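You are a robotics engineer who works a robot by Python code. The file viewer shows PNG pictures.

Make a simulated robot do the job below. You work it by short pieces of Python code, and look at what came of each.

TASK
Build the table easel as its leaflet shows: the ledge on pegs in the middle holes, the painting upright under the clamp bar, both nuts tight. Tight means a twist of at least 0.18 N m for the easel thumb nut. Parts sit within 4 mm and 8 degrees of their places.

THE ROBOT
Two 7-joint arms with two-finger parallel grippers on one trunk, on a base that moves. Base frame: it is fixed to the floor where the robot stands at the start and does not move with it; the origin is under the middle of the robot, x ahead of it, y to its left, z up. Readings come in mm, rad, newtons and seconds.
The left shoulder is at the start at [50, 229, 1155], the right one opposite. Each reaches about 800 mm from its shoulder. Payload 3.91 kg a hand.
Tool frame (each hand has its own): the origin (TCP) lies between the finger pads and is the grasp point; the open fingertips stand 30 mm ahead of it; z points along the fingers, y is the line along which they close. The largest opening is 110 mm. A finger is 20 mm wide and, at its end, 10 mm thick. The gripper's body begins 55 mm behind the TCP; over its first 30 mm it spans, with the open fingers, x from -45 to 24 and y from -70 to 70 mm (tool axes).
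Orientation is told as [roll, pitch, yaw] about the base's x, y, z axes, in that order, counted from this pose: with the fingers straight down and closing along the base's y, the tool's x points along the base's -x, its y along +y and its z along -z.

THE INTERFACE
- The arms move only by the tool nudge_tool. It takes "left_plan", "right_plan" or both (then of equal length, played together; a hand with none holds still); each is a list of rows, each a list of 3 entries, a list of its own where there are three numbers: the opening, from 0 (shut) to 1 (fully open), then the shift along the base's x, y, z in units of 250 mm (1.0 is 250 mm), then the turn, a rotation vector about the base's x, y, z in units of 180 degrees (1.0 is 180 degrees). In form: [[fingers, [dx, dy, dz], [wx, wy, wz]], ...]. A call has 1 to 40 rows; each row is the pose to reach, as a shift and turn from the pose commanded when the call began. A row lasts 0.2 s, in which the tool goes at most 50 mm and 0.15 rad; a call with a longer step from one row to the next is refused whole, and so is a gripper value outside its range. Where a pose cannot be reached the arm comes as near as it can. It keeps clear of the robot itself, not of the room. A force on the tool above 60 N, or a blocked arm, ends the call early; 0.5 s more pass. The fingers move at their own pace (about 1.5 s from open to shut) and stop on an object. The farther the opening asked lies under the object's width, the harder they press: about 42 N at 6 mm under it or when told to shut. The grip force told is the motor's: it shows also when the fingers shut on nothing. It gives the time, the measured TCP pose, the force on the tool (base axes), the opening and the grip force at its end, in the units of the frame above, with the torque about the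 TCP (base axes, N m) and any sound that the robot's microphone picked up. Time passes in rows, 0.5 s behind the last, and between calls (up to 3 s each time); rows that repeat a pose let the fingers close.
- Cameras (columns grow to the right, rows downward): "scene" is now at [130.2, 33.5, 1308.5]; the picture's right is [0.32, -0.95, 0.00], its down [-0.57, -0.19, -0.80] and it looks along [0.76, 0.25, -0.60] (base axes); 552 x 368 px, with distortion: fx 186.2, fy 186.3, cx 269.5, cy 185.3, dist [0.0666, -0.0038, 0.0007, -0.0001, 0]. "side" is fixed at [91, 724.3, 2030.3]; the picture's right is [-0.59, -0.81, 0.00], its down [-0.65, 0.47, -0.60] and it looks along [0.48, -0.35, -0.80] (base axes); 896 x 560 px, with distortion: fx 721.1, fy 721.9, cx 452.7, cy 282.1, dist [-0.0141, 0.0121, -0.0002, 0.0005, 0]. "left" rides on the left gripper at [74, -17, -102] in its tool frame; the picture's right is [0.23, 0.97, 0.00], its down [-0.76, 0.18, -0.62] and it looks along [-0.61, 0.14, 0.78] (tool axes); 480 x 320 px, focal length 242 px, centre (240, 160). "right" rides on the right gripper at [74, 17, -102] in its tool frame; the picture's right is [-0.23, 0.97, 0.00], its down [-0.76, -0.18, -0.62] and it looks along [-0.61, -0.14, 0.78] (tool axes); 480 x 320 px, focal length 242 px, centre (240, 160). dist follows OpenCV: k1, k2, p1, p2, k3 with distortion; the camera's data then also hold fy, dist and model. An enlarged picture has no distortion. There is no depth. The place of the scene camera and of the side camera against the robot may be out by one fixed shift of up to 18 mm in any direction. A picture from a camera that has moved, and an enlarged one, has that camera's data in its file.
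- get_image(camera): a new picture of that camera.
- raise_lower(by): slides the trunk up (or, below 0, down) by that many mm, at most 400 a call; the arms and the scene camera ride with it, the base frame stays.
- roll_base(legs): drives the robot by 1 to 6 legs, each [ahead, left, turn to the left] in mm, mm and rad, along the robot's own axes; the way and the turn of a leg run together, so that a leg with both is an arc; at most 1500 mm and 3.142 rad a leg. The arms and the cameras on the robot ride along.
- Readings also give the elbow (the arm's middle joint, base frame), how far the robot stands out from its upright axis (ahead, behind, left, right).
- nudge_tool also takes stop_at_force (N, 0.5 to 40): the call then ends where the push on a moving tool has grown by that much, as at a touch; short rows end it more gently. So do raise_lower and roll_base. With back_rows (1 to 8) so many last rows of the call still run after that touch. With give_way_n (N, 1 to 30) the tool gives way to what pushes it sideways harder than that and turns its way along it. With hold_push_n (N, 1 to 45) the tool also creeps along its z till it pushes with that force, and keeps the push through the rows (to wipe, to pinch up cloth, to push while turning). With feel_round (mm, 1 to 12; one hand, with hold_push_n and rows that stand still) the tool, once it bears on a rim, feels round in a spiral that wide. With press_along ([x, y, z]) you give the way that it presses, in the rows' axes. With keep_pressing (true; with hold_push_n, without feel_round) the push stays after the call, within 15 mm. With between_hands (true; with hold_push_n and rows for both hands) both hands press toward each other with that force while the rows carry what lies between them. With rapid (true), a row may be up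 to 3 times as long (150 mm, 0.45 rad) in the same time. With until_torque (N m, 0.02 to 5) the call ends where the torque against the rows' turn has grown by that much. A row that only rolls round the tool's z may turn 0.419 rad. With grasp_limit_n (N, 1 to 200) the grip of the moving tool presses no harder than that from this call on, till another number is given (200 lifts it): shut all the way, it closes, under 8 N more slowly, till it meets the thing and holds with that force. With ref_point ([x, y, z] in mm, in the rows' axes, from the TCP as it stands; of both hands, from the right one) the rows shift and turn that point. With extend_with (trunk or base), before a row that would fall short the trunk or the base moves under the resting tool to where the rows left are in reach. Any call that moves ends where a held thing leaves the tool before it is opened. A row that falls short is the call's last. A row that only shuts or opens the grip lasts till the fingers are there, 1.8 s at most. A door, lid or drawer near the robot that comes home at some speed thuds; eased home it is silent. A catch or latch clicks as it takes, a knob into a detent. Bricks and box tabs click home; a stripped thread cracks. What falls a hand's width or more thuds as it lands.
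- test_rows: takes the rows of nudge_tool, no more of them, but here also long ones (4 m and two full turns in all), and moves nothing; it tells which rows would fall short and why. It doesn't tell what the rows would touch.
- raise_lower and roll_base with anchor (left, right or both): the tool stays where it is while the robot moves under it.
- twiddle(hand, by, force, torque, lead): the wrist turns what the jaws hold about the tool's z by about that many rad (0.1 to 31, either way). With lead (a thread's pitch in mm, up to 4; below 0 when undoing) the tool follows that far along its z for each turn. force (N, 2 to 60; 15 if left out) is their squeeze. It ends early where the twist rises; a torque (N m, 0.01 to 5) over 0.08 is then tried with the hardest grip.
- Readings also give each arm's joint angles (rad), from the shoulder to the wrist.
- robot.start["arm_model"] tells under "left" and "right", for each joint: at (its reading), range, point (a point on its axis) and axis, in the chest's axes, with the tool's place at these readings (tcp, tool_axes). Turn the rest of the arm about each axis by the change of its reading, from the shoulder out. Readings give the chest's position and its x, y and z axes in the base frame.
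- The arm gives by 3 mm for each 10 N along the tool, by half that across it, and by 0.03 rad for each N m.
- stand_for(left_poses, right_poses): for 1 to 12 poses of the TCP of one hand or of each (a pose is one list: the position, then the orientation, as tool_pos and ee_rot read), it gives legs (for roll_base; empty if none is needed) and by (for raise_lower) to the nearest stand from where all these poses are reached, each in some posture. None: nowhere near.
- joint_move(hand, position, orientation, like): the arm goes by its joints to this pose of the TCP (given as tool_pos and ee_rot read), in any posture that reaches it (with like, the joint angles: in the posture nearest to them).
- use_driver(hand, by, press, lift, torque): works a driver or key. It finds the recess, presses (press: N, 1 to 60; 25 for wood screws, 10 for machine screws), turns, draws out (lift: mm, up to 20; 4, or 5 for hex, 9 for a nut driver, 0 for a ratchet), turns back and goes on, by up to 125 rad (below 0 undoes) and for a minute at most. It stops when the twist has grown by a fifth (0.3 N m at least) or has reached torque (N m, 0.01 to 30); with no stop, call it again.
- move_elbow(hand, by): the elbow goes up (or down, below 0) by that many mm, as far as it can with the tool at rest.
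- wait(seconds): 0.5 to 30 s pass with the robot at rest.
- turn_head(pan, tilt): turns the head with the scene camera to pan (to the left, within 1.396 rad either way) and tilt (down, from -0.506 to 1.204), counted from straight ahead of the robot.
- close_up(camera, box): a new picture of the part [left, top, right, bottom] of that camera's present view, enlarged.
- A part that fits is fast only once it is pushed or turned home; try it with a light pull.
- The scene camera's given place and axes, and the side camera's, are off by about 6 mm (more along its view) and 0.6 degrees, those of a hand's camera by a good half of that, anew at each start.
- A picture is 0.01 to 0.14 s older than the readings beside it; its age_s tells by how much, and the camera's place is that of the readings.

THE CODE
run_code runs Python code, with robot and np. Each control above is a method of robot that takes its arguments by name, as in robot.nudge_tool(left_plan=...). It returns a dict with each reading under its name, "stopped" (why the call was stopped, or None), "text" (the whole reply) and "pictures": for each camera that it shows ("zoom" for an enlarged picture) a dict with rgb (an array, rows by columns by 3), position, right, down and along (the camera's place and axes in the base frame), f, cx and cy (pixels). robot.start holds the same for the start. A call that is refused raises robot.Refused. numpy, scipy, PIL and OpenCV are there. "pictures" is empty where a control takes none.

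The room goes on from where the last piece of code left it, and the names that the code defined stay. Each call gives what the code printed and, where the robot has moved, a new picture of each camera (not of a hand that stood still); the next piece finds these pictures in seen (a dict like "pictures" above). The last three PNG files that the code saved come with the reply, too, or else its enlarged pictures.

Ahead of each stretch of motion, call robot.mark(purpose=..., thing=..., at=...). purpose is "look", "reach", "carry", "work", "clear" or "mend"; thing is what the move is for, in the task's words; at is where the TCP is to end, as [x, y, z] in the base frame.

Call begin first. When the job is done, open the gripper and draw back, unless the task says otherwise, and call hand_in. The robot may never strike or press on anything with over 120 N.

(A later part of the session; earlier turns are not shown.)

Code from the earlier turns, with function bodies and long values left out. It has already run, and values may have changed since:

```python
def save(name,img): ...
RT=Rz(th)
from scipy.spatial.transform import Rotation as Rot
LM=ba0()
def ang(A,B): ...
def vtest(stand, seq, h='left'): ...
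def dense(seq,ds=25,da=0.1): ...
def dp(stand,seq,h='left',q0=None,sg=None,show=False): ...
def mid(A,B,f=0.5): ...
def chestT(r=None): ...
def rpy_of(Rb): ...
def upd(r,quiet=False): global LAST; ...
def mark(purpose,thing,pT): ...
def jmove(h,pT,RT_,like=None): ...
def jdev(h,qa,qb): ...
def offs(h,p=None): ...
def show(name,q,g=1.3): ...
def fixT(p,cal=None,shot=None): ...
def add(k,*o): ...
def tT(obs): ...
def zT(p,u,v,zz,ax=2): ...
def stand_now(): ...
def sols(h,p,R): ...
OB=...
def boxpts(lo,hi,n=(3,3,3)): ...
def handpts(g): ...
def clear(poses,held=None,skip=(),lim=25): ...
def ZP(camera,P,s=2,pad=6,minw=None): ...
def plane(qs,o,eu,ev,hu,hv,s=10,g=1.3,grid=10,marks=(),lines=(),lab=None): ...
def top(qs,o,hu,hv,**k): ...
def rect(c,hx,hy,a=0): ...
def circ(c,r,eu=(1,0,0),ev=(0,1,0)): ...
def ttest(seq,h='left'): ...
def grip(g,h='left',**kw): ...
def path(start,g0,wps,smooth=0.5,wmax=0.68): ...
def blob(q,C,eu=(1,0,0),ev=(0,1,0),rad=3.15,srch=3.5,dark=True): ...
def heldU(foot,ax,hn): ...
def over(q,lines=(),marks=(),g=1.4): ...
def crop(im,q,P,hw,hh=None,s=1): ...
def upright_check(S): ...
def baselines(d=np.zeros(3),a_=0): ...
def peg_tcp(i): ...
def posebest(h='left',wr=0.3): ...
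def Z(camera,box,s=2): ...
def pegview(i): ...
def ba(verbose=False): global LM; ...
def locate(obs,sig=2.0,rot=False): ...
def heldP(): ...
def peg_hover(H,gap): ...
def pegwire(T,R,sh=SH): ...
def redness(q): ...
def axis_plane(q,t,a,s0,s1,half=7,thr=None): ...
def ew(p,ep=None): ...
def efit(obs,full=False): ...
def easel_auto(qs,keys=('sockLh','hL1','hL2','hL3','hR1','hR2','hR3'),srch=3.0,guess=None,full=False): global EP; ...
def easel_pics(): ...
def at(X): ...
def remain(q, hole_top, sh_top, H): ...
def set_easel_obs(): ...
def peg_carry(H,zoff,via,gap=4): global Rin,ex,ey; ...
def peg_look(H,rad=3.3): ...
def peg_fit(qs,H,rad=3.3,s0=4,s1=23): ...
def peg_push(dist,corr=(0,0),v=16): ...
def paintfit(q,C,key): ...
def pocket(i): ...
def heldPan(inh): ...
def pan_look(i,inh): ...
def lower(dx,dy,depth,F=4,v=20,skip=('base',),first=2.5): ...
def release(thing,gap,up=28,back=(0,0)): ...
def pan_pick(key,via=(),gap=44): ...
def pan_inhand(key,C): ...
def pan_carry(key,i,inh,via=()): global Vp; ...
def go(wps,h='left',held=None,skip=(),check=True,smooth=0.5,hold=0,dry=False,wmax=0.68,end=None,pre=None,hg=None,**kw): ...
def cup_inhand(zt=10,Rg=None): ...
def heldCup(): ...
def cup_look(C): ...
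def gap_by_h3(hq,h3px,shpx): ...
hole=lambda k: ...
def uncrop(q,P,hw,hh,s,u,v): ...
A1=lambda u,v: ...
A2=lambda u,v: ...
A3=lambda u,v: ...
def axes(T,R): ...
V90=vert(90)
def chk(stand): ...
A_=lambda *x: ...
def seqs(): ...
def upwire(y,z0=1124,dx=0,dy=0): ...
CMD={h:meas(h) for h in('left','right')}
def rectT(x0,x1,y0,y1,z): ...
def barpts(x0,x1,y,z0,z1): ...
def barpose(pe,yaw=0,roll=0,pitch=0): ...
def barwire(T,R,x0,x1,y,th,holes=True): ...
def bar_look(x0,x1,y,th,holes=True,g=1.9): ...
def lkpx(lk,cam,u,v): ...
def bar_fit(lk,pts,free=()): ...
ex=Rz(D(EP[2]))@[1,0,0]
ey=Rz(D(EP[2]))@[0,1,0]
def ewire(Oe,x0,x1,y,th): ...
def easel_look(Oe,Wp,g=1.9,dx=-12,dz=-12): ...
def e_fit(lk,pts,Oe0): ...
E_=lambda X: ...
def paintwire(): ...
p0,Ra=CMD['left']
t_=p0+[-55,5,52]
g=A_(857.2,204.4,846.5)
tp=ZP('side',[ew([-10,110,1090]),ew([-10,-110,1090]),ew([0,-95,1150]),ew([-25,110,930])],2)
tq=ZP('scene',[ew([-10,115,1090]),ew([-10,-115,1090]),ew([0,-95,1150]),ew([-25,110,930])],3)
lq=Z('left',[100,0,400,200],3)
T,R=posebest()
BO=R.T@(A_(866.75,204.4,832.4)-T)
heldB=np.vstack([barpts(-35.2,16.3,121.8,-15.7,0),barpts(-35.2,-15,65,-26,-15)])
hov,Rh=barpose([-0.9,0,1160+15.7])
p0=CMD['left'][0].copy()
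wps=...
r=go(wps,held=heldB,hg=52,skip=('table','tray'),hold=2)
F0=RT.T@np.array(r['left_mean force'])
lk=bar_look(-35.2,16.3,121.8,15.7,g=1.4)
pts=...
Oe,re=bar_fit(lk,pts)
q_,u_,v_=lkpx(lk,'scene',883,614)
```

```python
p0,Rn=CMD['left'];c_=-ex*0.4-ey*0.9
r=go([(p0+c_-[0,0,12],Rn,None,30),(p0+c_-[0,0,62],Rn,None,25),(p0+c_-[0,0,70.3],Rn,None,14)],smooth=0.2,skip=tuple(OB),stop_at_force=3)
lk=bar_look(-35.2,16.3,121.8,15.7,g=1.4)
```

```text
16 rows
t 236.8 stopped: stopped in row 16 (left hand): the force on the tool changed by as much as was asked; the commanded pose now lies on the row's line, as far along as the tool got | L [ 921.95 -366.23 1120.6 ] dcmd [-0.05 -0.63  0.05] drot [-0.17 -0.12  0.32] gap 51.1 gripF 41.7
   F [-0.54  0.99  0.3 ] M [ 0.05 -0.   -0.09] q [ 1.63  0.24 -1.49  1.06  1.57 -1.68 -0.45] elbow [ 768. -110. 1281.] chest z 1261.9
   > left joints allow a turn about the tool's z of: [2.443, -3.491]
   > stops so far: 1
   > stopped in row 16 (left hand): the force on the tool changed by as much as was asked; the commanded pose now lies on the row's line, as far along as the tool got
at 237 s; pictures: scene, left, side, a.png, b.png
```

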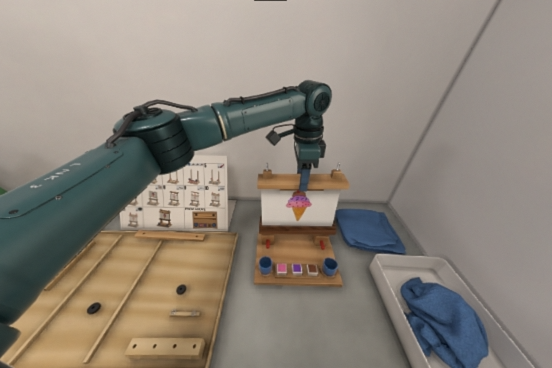

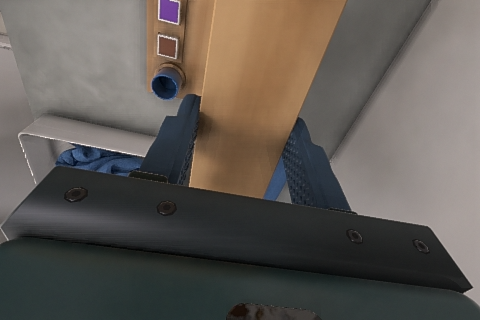

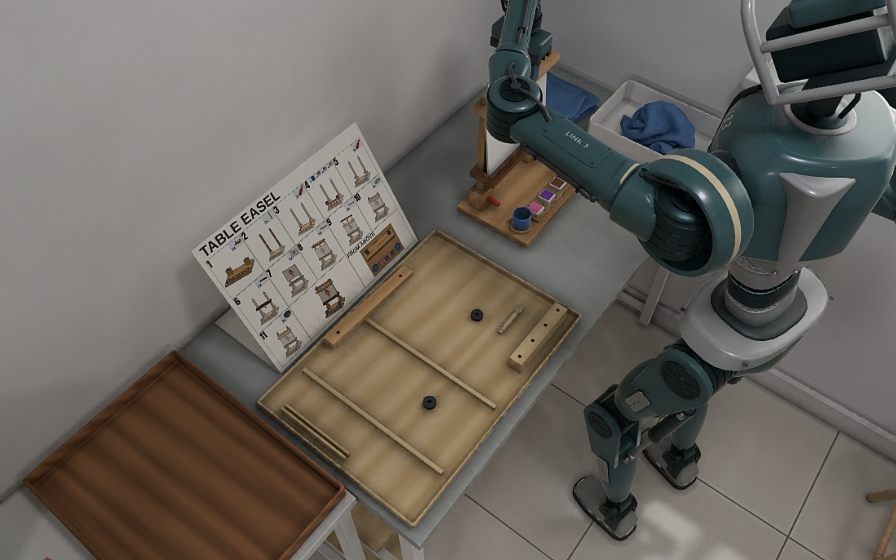

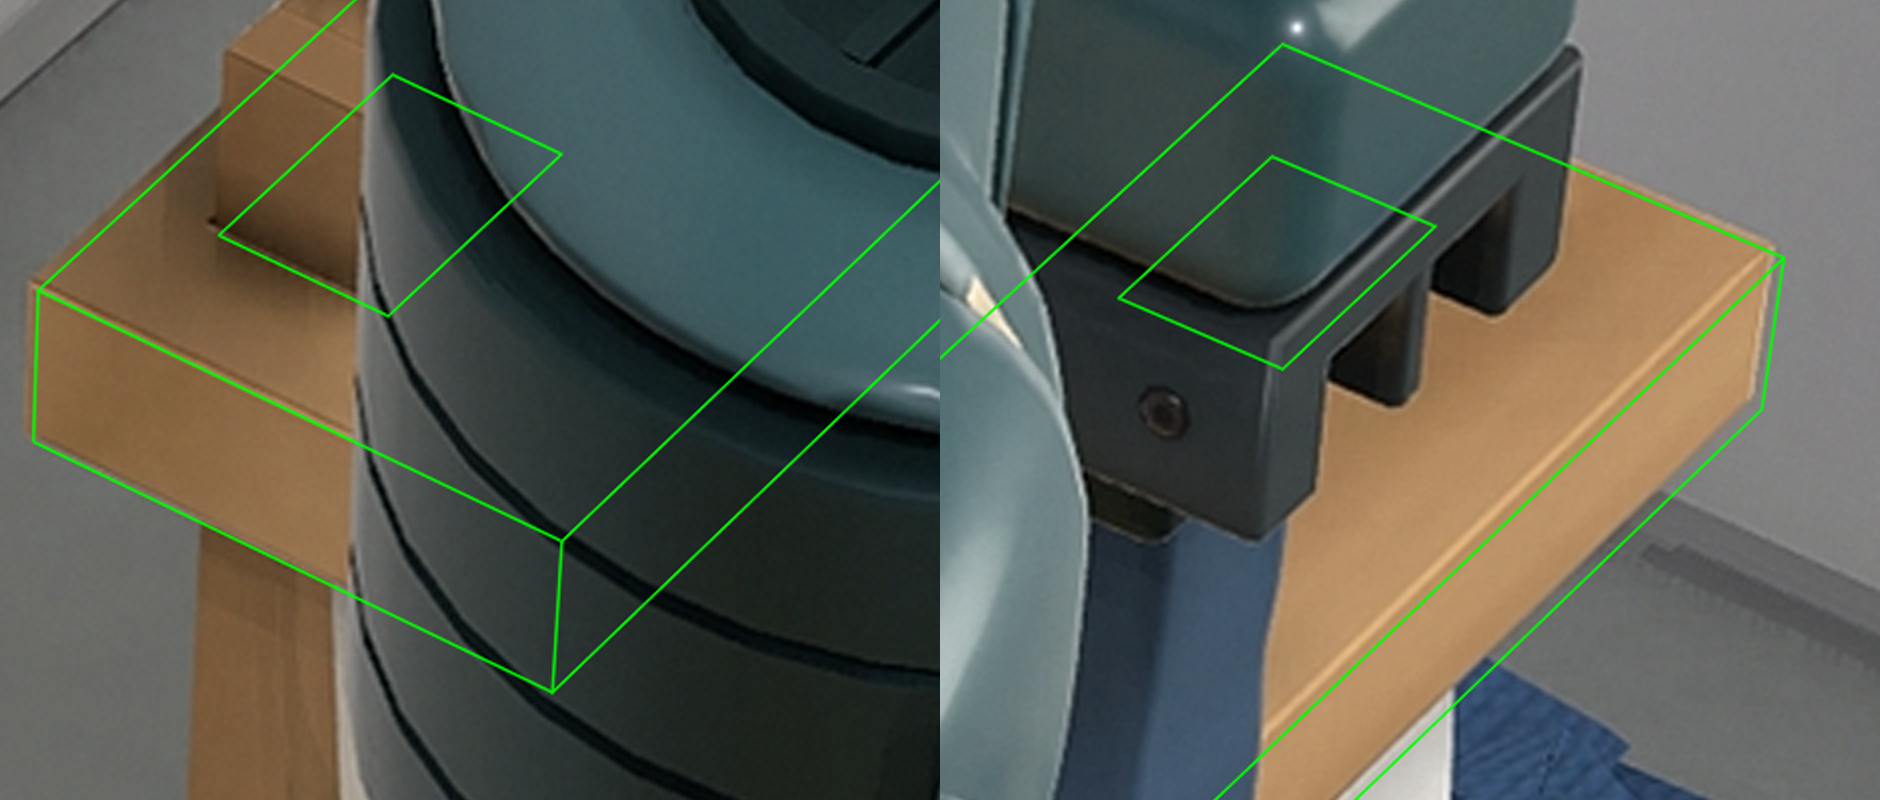

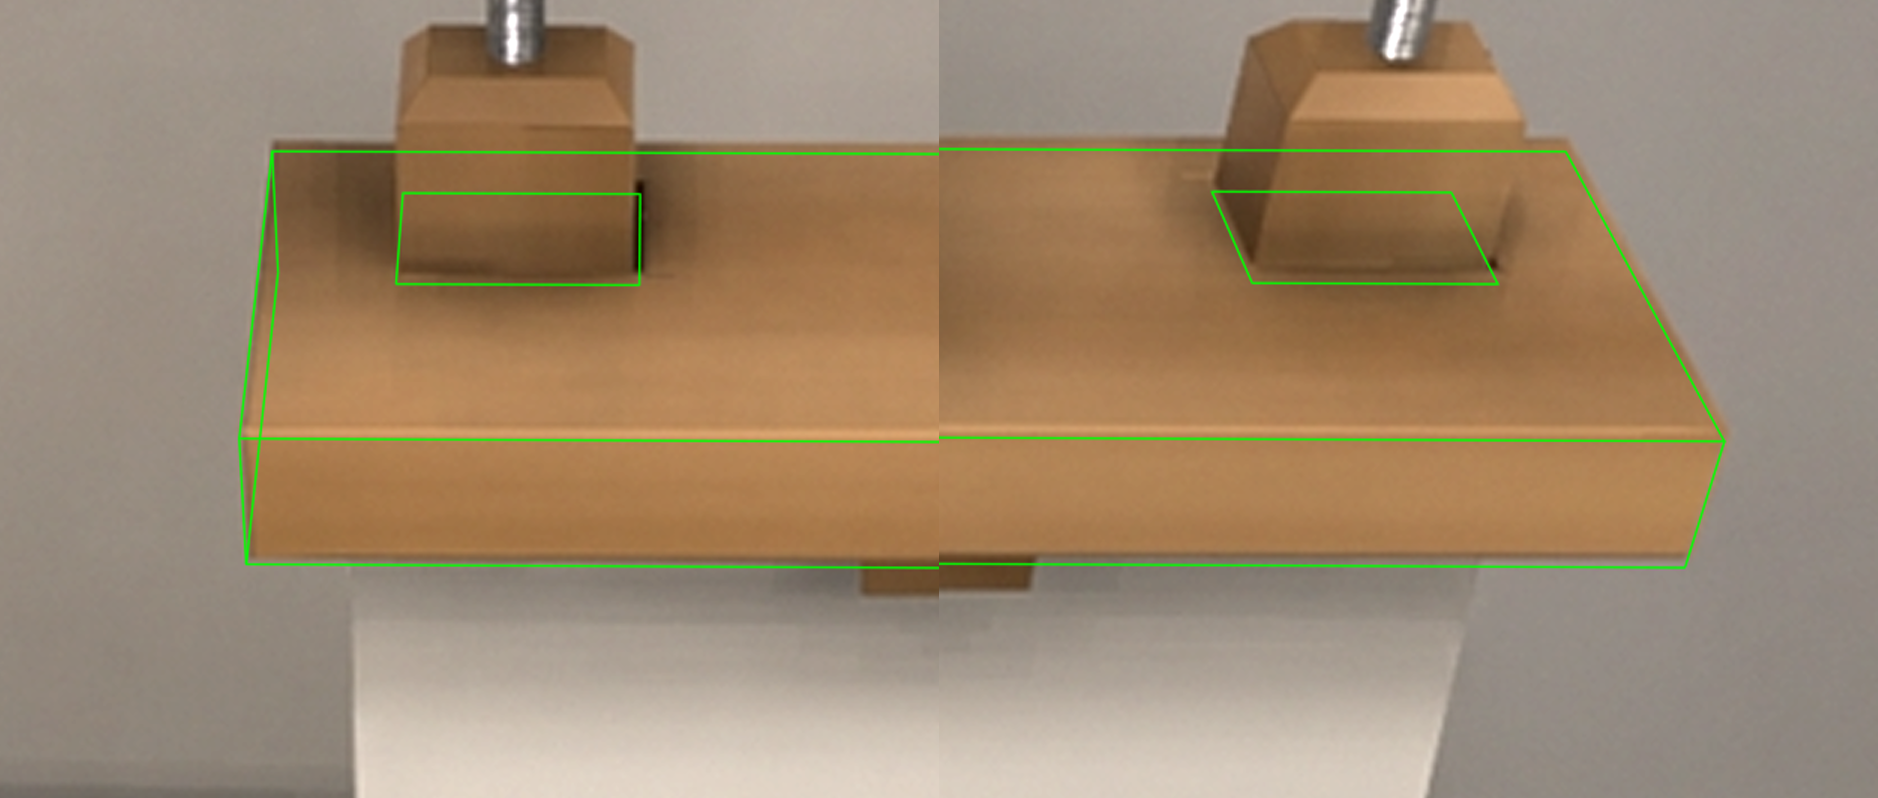

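```python
pts=[('side',206,223,(8.4,107.5,0)),('side',31,279,(16.3,121.8,0)),('side',26,434,(16.3,121.8,-15.7)),('side',1776,246,(-35.2,-121.8,0)),('side',1752,398,(-35.2,-121.8,-15.7)),
('scene',273,141,(16.3,121.8,0)),('scene',241,430,(-35.2,121.8,0)),('scene',248,558,(-35.2,121.8,-15.7)),('scene',1567,139,(16.3,-121.8,0)),('scene',1728,431,(-35.2,-121.8,0)),('scene',1688,556,(-35.2,-121.8,-15.7))]
Oe,re=bar_fit(lk,pts)
ta=ZP('side',[[940,215,830],[940,-24,815]],2,pad=8);tb=ZP('scene',[[940,215,830],[940,-24,815]],3,pad=8)
save('a.png',over(ta,[circ(LM['topL'],3.3),circ(LM['topR'],3.3)],g=1.3));save('b.png',over(tb,[circ(LM['topL'],3.3),circ(LM['topR'],3.3)],g=1.2))
```

```text
res [ 0.4  0.1 -0.1  0.  -0.1 -0.3  0.  -0.   0.2 -0.1  0.1  0.1  0.1  0.1  0.1 -0.2 -0.   0.  -0.3 -0.1 -0.3  0. ]
bar origin in easel [  -0.36   -1.31 1107.02] rot deg [-0.2  -0.37  0.2 ]
at 237 s; pictures: a.png, b.png
```

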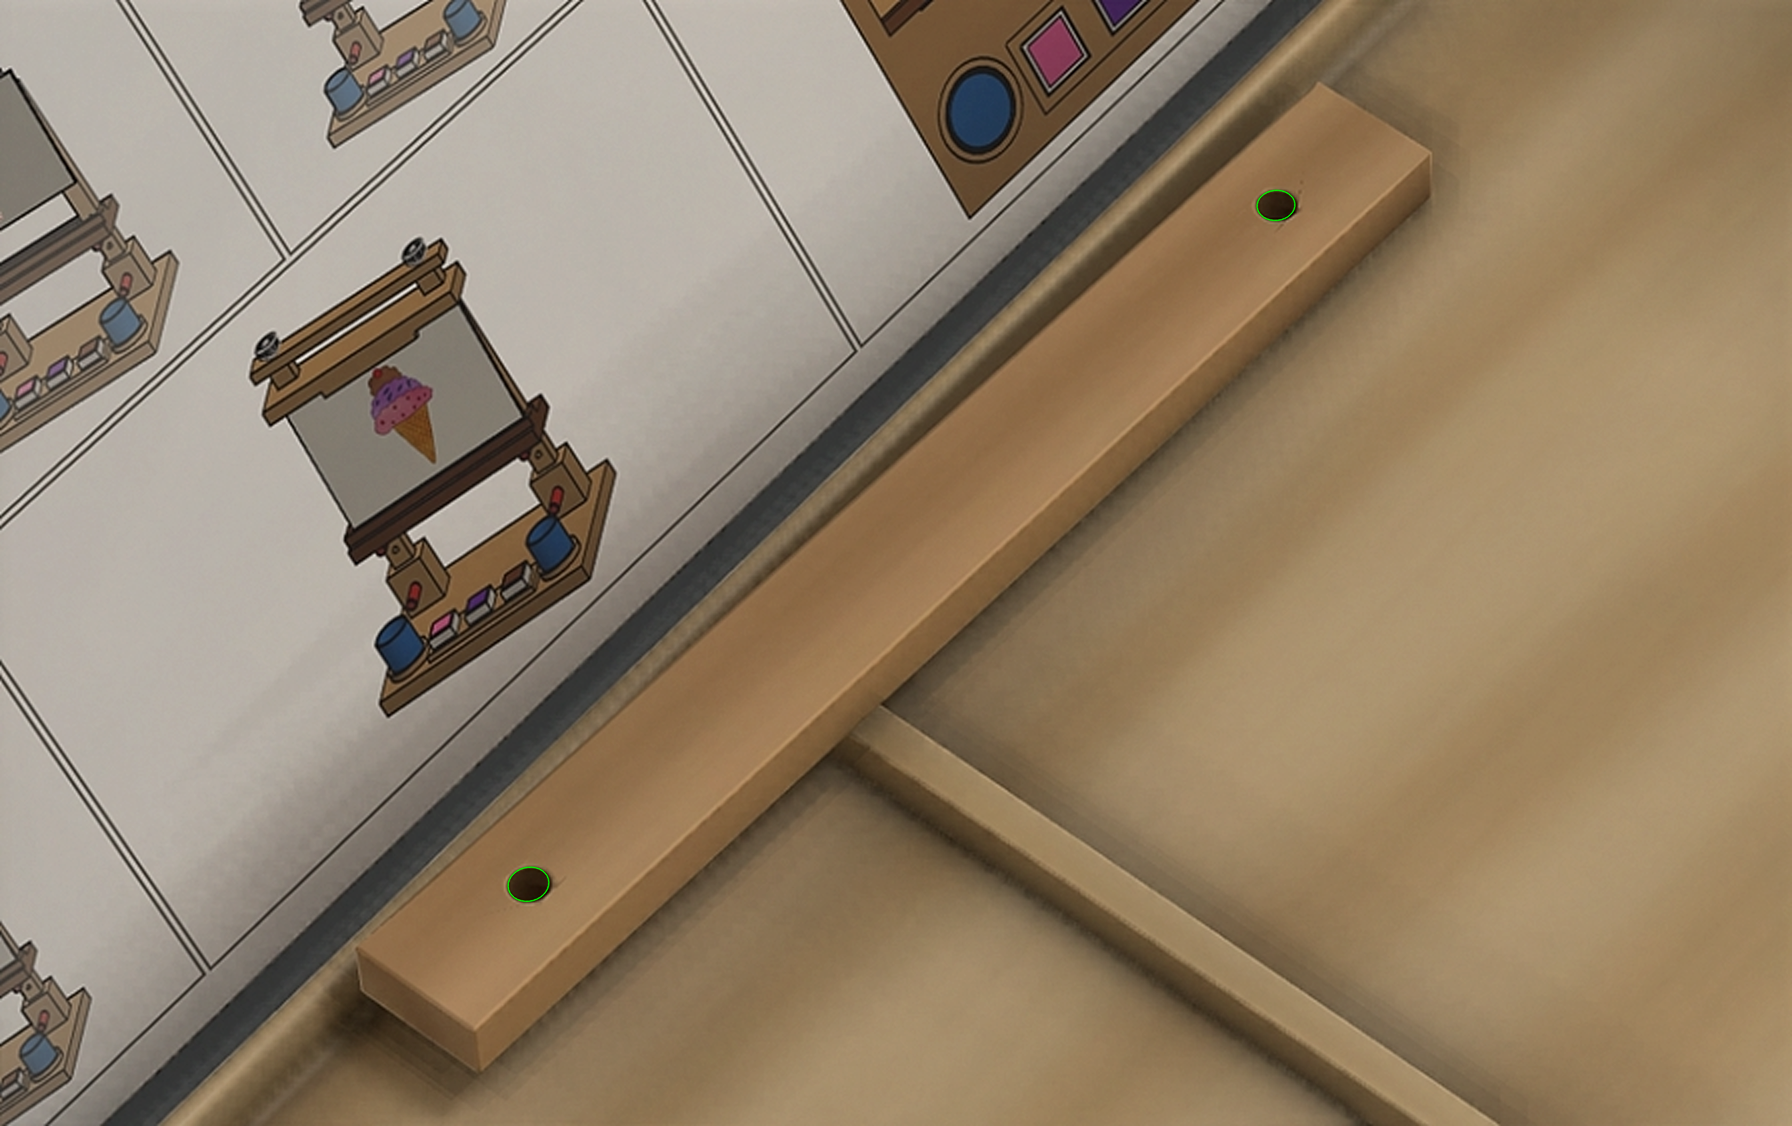

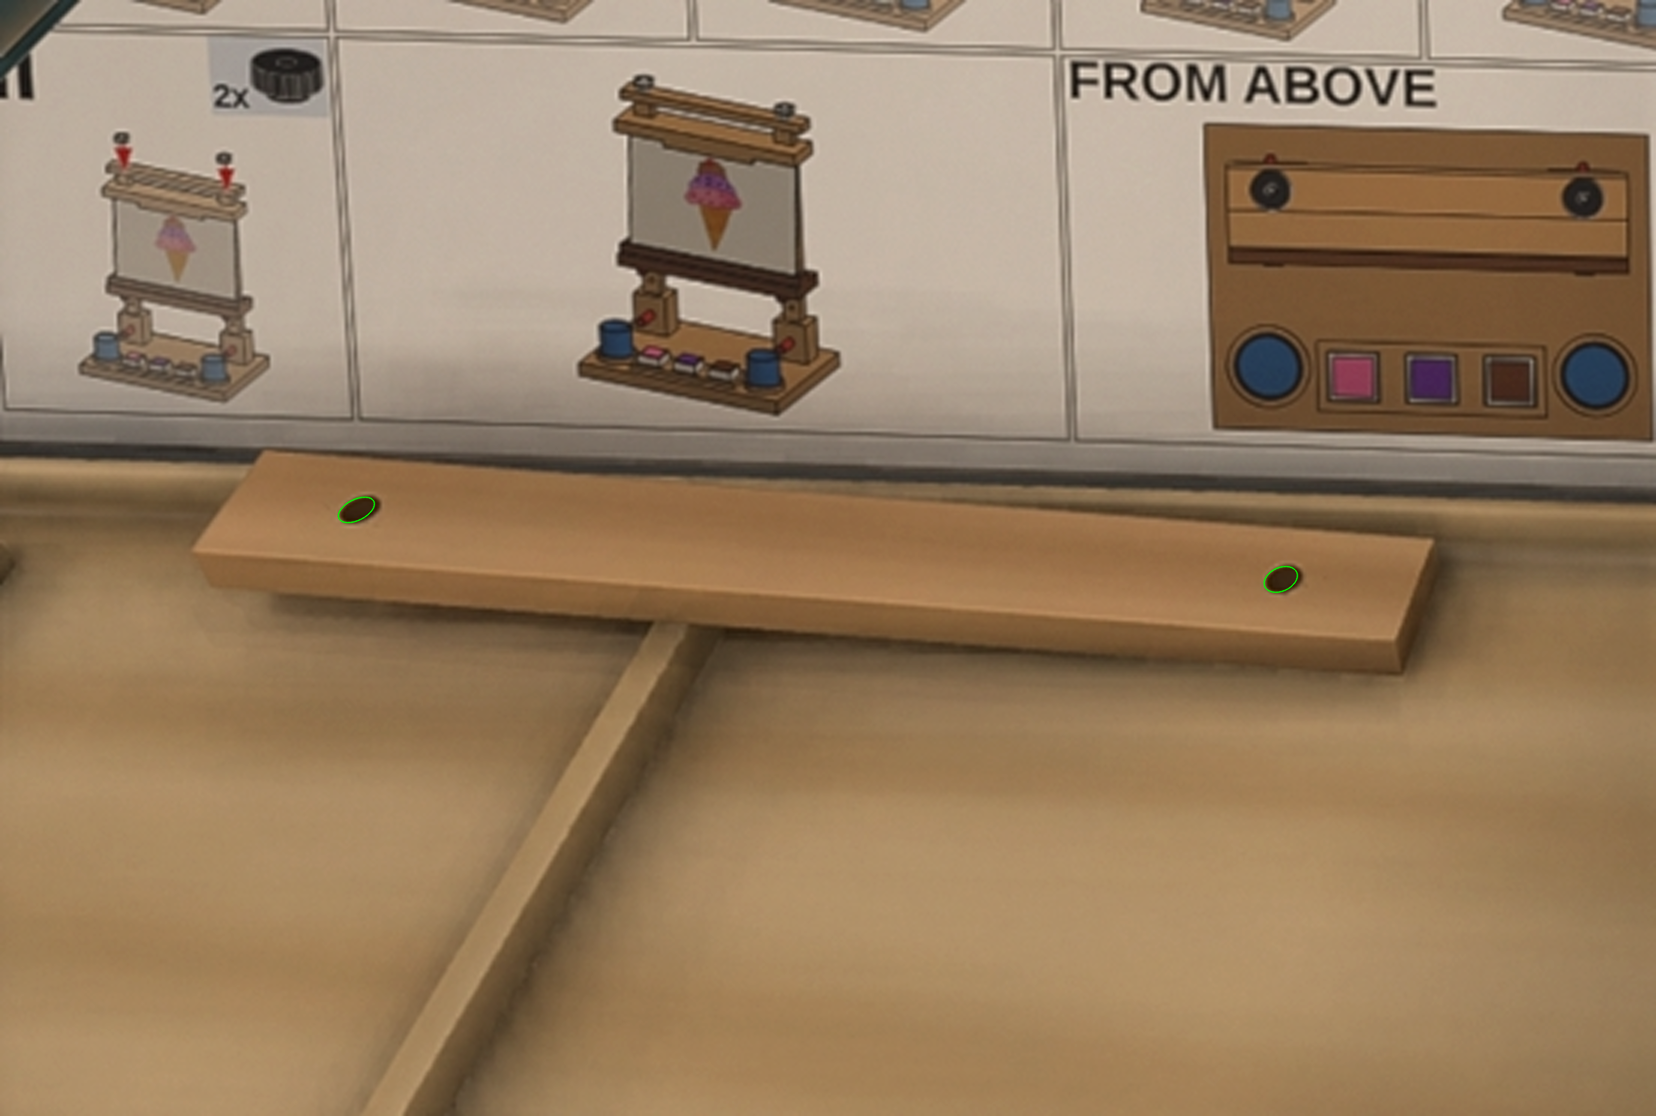

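```python
TB={}
for k,(s_,c_) in {'hL':((529,884),(358,509)),'hR':((1277,205),(1283,579)),'BL':((357,948),(263,451)),'FL':((477,1029),(192,550)),'FLb':((480,1073),(213,587)),'BR':((1320,82),(1435,540)),'FR':((1431,153),(1397,640)),'FRb':((1430,196),(1402,674))}.items():
    TB[k],e=tT([(ta,*s_),(tb,*c_)]);print(k,TB[k],e)
yb=TB['hL']-TB['hR'];print('hole spacing',np.linalg.norm(yb));yb/=np.linalg.norm(yb)
xb=np.cross(yb,[0,0,1]);xb/=np.linalg.norm(xb);RB0=np.stack([xb,yb,np.cross(xb,yb)],1);O0=(TB['hL']+TB['hR'])/2
print(O0,np.degrees(Rot.from_matrix(RB0).as_rotvec()))
for k in TB: print(k,RB0.T@(TB[k]-O0))
for q_ in (ta,tb):
    for k in('hL','hR'):
        uv,Pb,rr,e=blob(q_,TB[k],xb,yb,rad=3.4,srch=1.5);print(q_['name'],k,Pb-TB[k],rr,e)
```

```text
hL [940.32 190.62 834.92] [0.1 0.1]
hR [942.31   1.31 819.15] [0.1 0.1]
BL [952.82 217.43 836.92] [0.2 0.2]
FL [926.99 216.72 836.96] [0.3 0.3]
FLb [927.41 217.9  824.59] [0.3 0.3]
BR [955.59 -25.82 816.32] [0.2 0.2]
FR [930.24 -25.9  815.98] [0.3 0.3]
FRb [930.03 -24.64 804.98] [0.3 0.3]
hole spacing 189.97528563338494
[941.31  95.97 827.03] [4.76 0.03 0.6 ]
hL [-0.   94.99 -0.  ]
hR [ -0.   -94.99  -0.  ]
BL [ 12.78 121.73  -0.22]
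FL [-13.05 121.3   -0.14]
FLb [-12.62 121.45 -12.57]
BR [  13.   -122.4    -0.55]
FR [ -12.36 -122.24   -0.91]
FRb [ -12.56 -121.89  -11.97]
side hL [-0.19  0.11  0.01] 3.621381390916799 0.020049113681745334
side hR [-0.09  0.16  0.01] 3.6488967482035264 0.034177401238863814
scene hL [ 0.19 -0.31 -0.03] 3.5797196156524356 0.05800770566765889
scene hR [ 0.26 -0.11 -0.01] 3.5556702965660576 0.05795781467456296
at 237 s; pictures: none, as the robot has not moved
```

```python
ra=ZP('side',[[965,-120,812]],2);rb=ZP('scene',[[965,-120,812]],3)
Lr=[np.array([[x,-140,z],[x,0,z]]) for x,z in((972,800.8),(972,816),(966,816),(966,805))]
save('a.png',over(ra,Lr,g=1.3));save('b.png',over(rb,Lr,g=1.2))
```

```text
at 237 s; pictures: a.png, b.png
```

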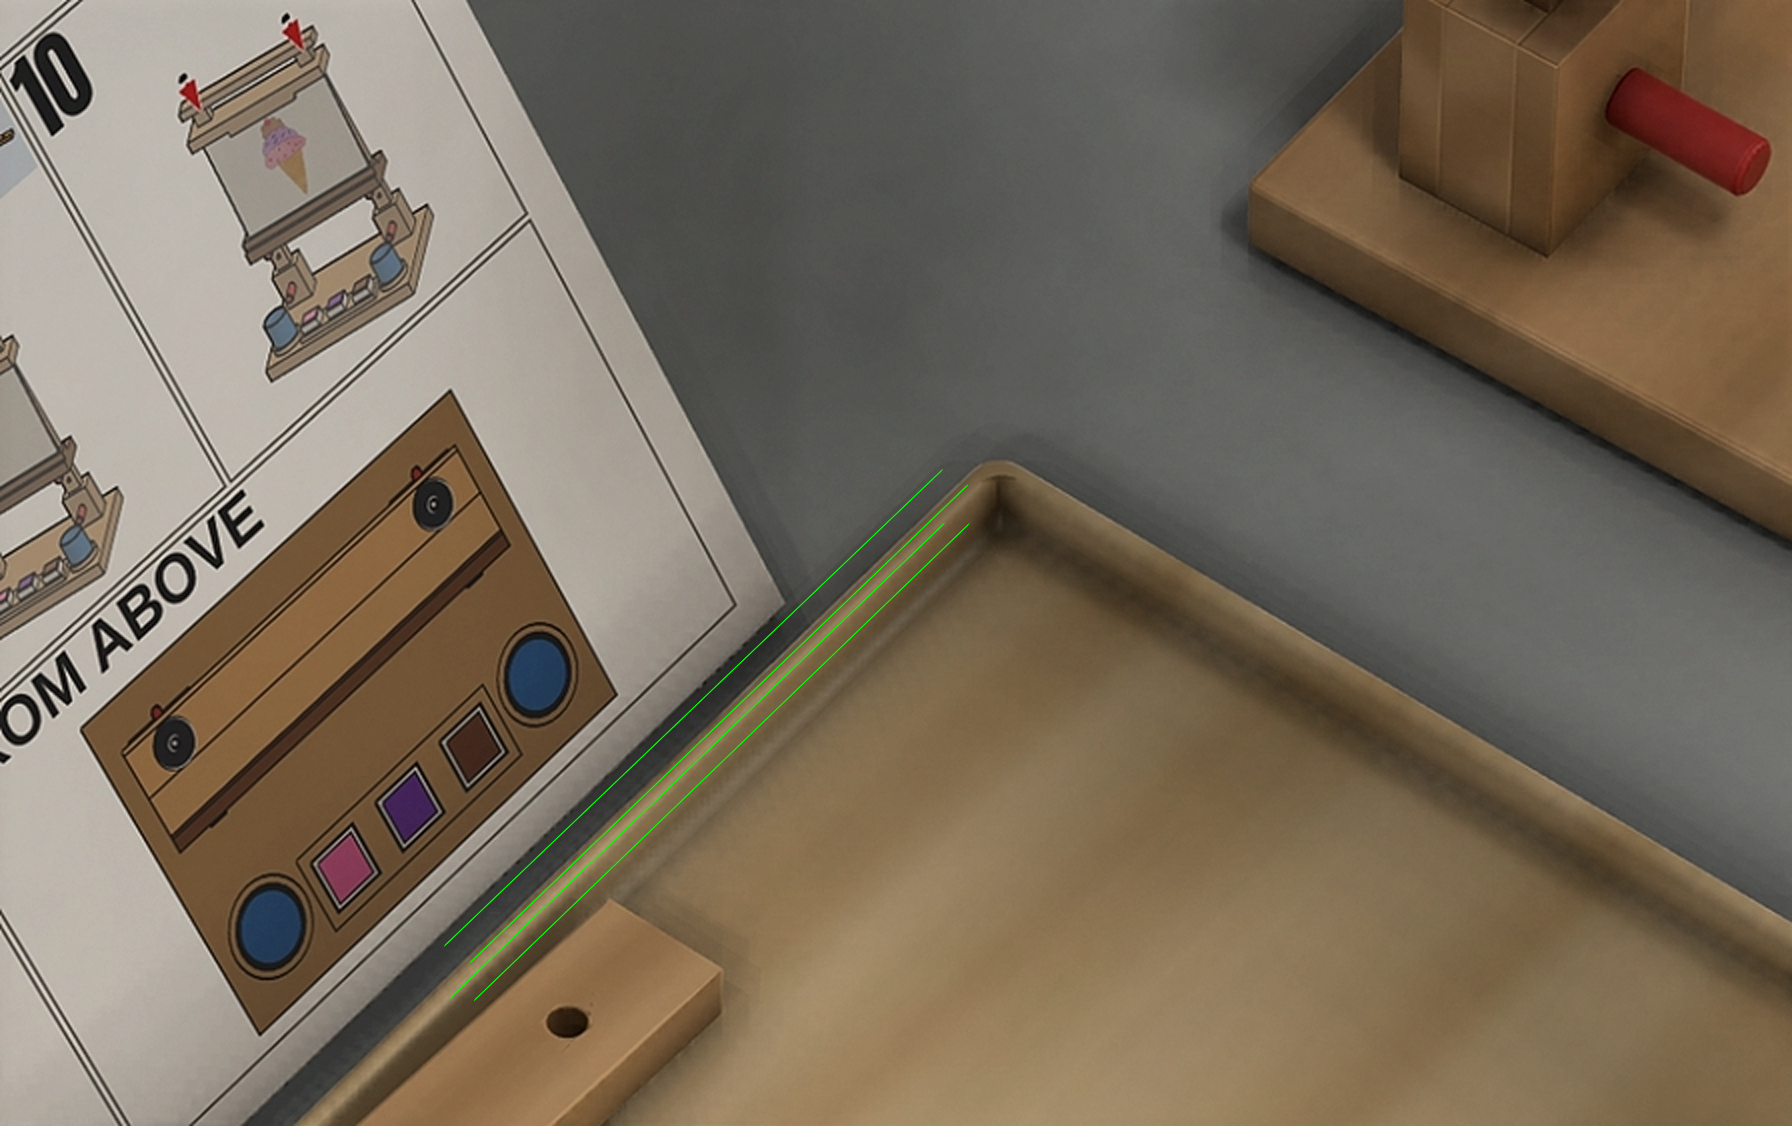

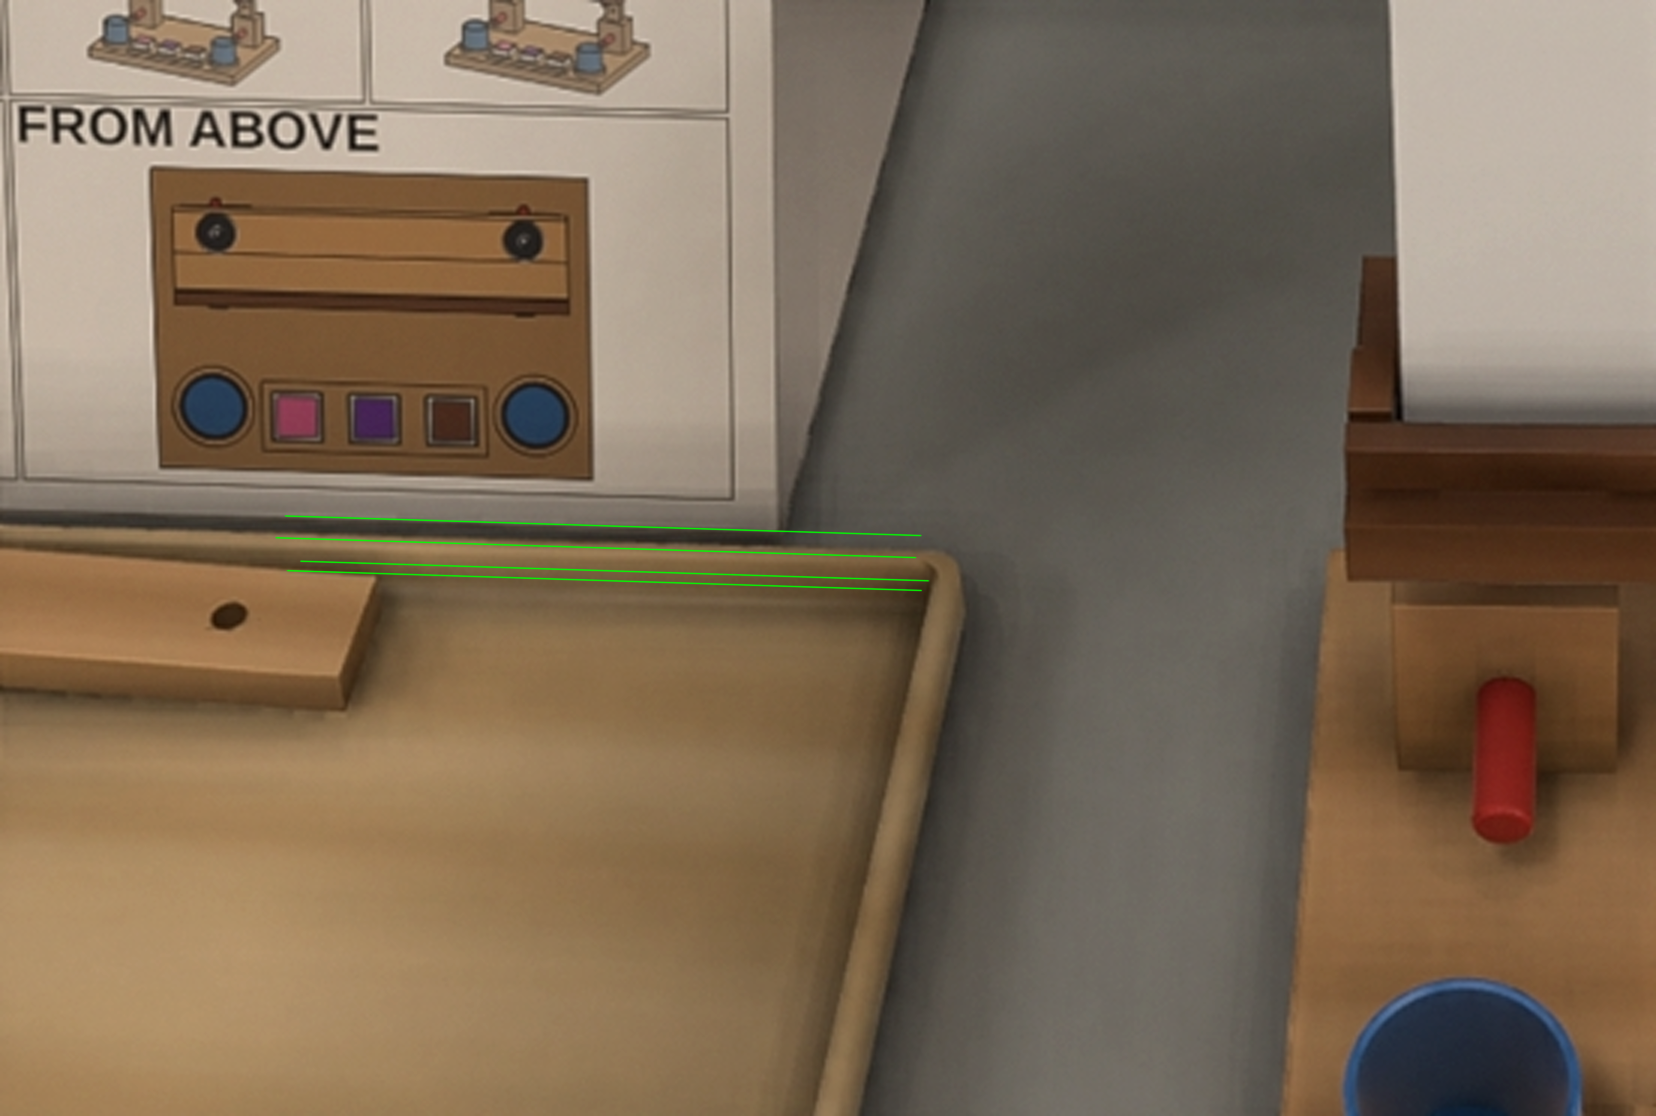

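```python
p0,Ra=CMD['left'];t_=p0+[-75,6,40]
OB['clampE']=(A_(893,-488,1083),A_(952,-242,1107.5));OB['rim']=(A_(961,-143,800),A_(969,392,816))
mark('clear','clamp bar',t_)
r=go([(p0+[-1,0,30],Ra,66,100),(t_,Ra,66,180)],pre=66,smooth=0.35,skip=('paintE','clampE'))
Rg=RB0@V90;g=O0+RB0@[0,48,19.0]+[-0.4,0,0];up=RB0[:,2]
wps=[(A_(815,-270,1140),V90,50,200),(A_(850,-20,1010),mid(V90,Rg,0.5),37,240),(g+up*62+[-18,-12,0],Rg,37,190),(g+up*30+[-2,0,0],Rg,37,110),(g+up*12,Rg,37,65),(g,Rg,37,30)]
mark('reach','top bar',g)
r=go(wps,hold=1,skip=('topbar',))
lq=Z('left',[130,0,370,160],3)
TW=[O0+rectT(-12.8,12.8,-122,122,0)@RB0.T,circ(TB['hL'],3.6,xb,yb)]
save('c.png',over(lq,TW,g=1.1))
ts=ZP('side',[ew([0,95,1150]),ew([0,-95,1150]),ew([0,95,1110])],2);tc=ZP('scene',[ew([0,95,1160]),ew([0,-95,1160]),ew([0,95,1100]),ew([0,-95,1100])],3)
save('a.png',over(ts,upwire(95,1125)+upwire(-95,1125),g=1.4));save('b.png',over(tc,upwire(95,1125)+upwire(-95,1125),g=1.2))
```

```text
7 rows
t 238.9 stopped: None | L [ 850.12 -360.49 1160.5 ] dcmd [ 3.12 -0.89 -0.05] drot [-0.17 -0.23  0.32] gap 66.4 gripF 0.0
   F [0.09 0.29 0.4 ] M [ 0.01 -0.04 -0.02] q [ 1.66  0.35 -1.42  1.42  1.63 -1.76 -0.18] elbow [ 768.  -76. 1293.] chest z 1261.9
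   > left joints allow a turn about the tool's z of: [2.793, -3.142]
   > stops so far: 1
near: {'rim': (3.2, 20, (-10, 28, 30)), 'leaflet': (8.9, 20, (-10, 28, 30))}
22 rows
t 243.3 stopped: None | L [940.68 142.4  850.7 ] dcmd [0.25 0.17 0.75] drot [-0.12  0.06  0.14] gap 37.3 gripF 0.1
   F [ 0.51 -0.05  0.6 ] M [-0.01 -0.01 -0.01] q [ 1.08  1.06 -1.59  0.89  1.58 -1.08 -1.43] elbow [ 674.  132. 1181.] chest z 1260.5
   > left joints allow a turn about the tool's z of: [1.571, -4.363]
   > stops so far: 1
at 243 s; pictures: scene, left, side, c.png, a.png, b.png
```

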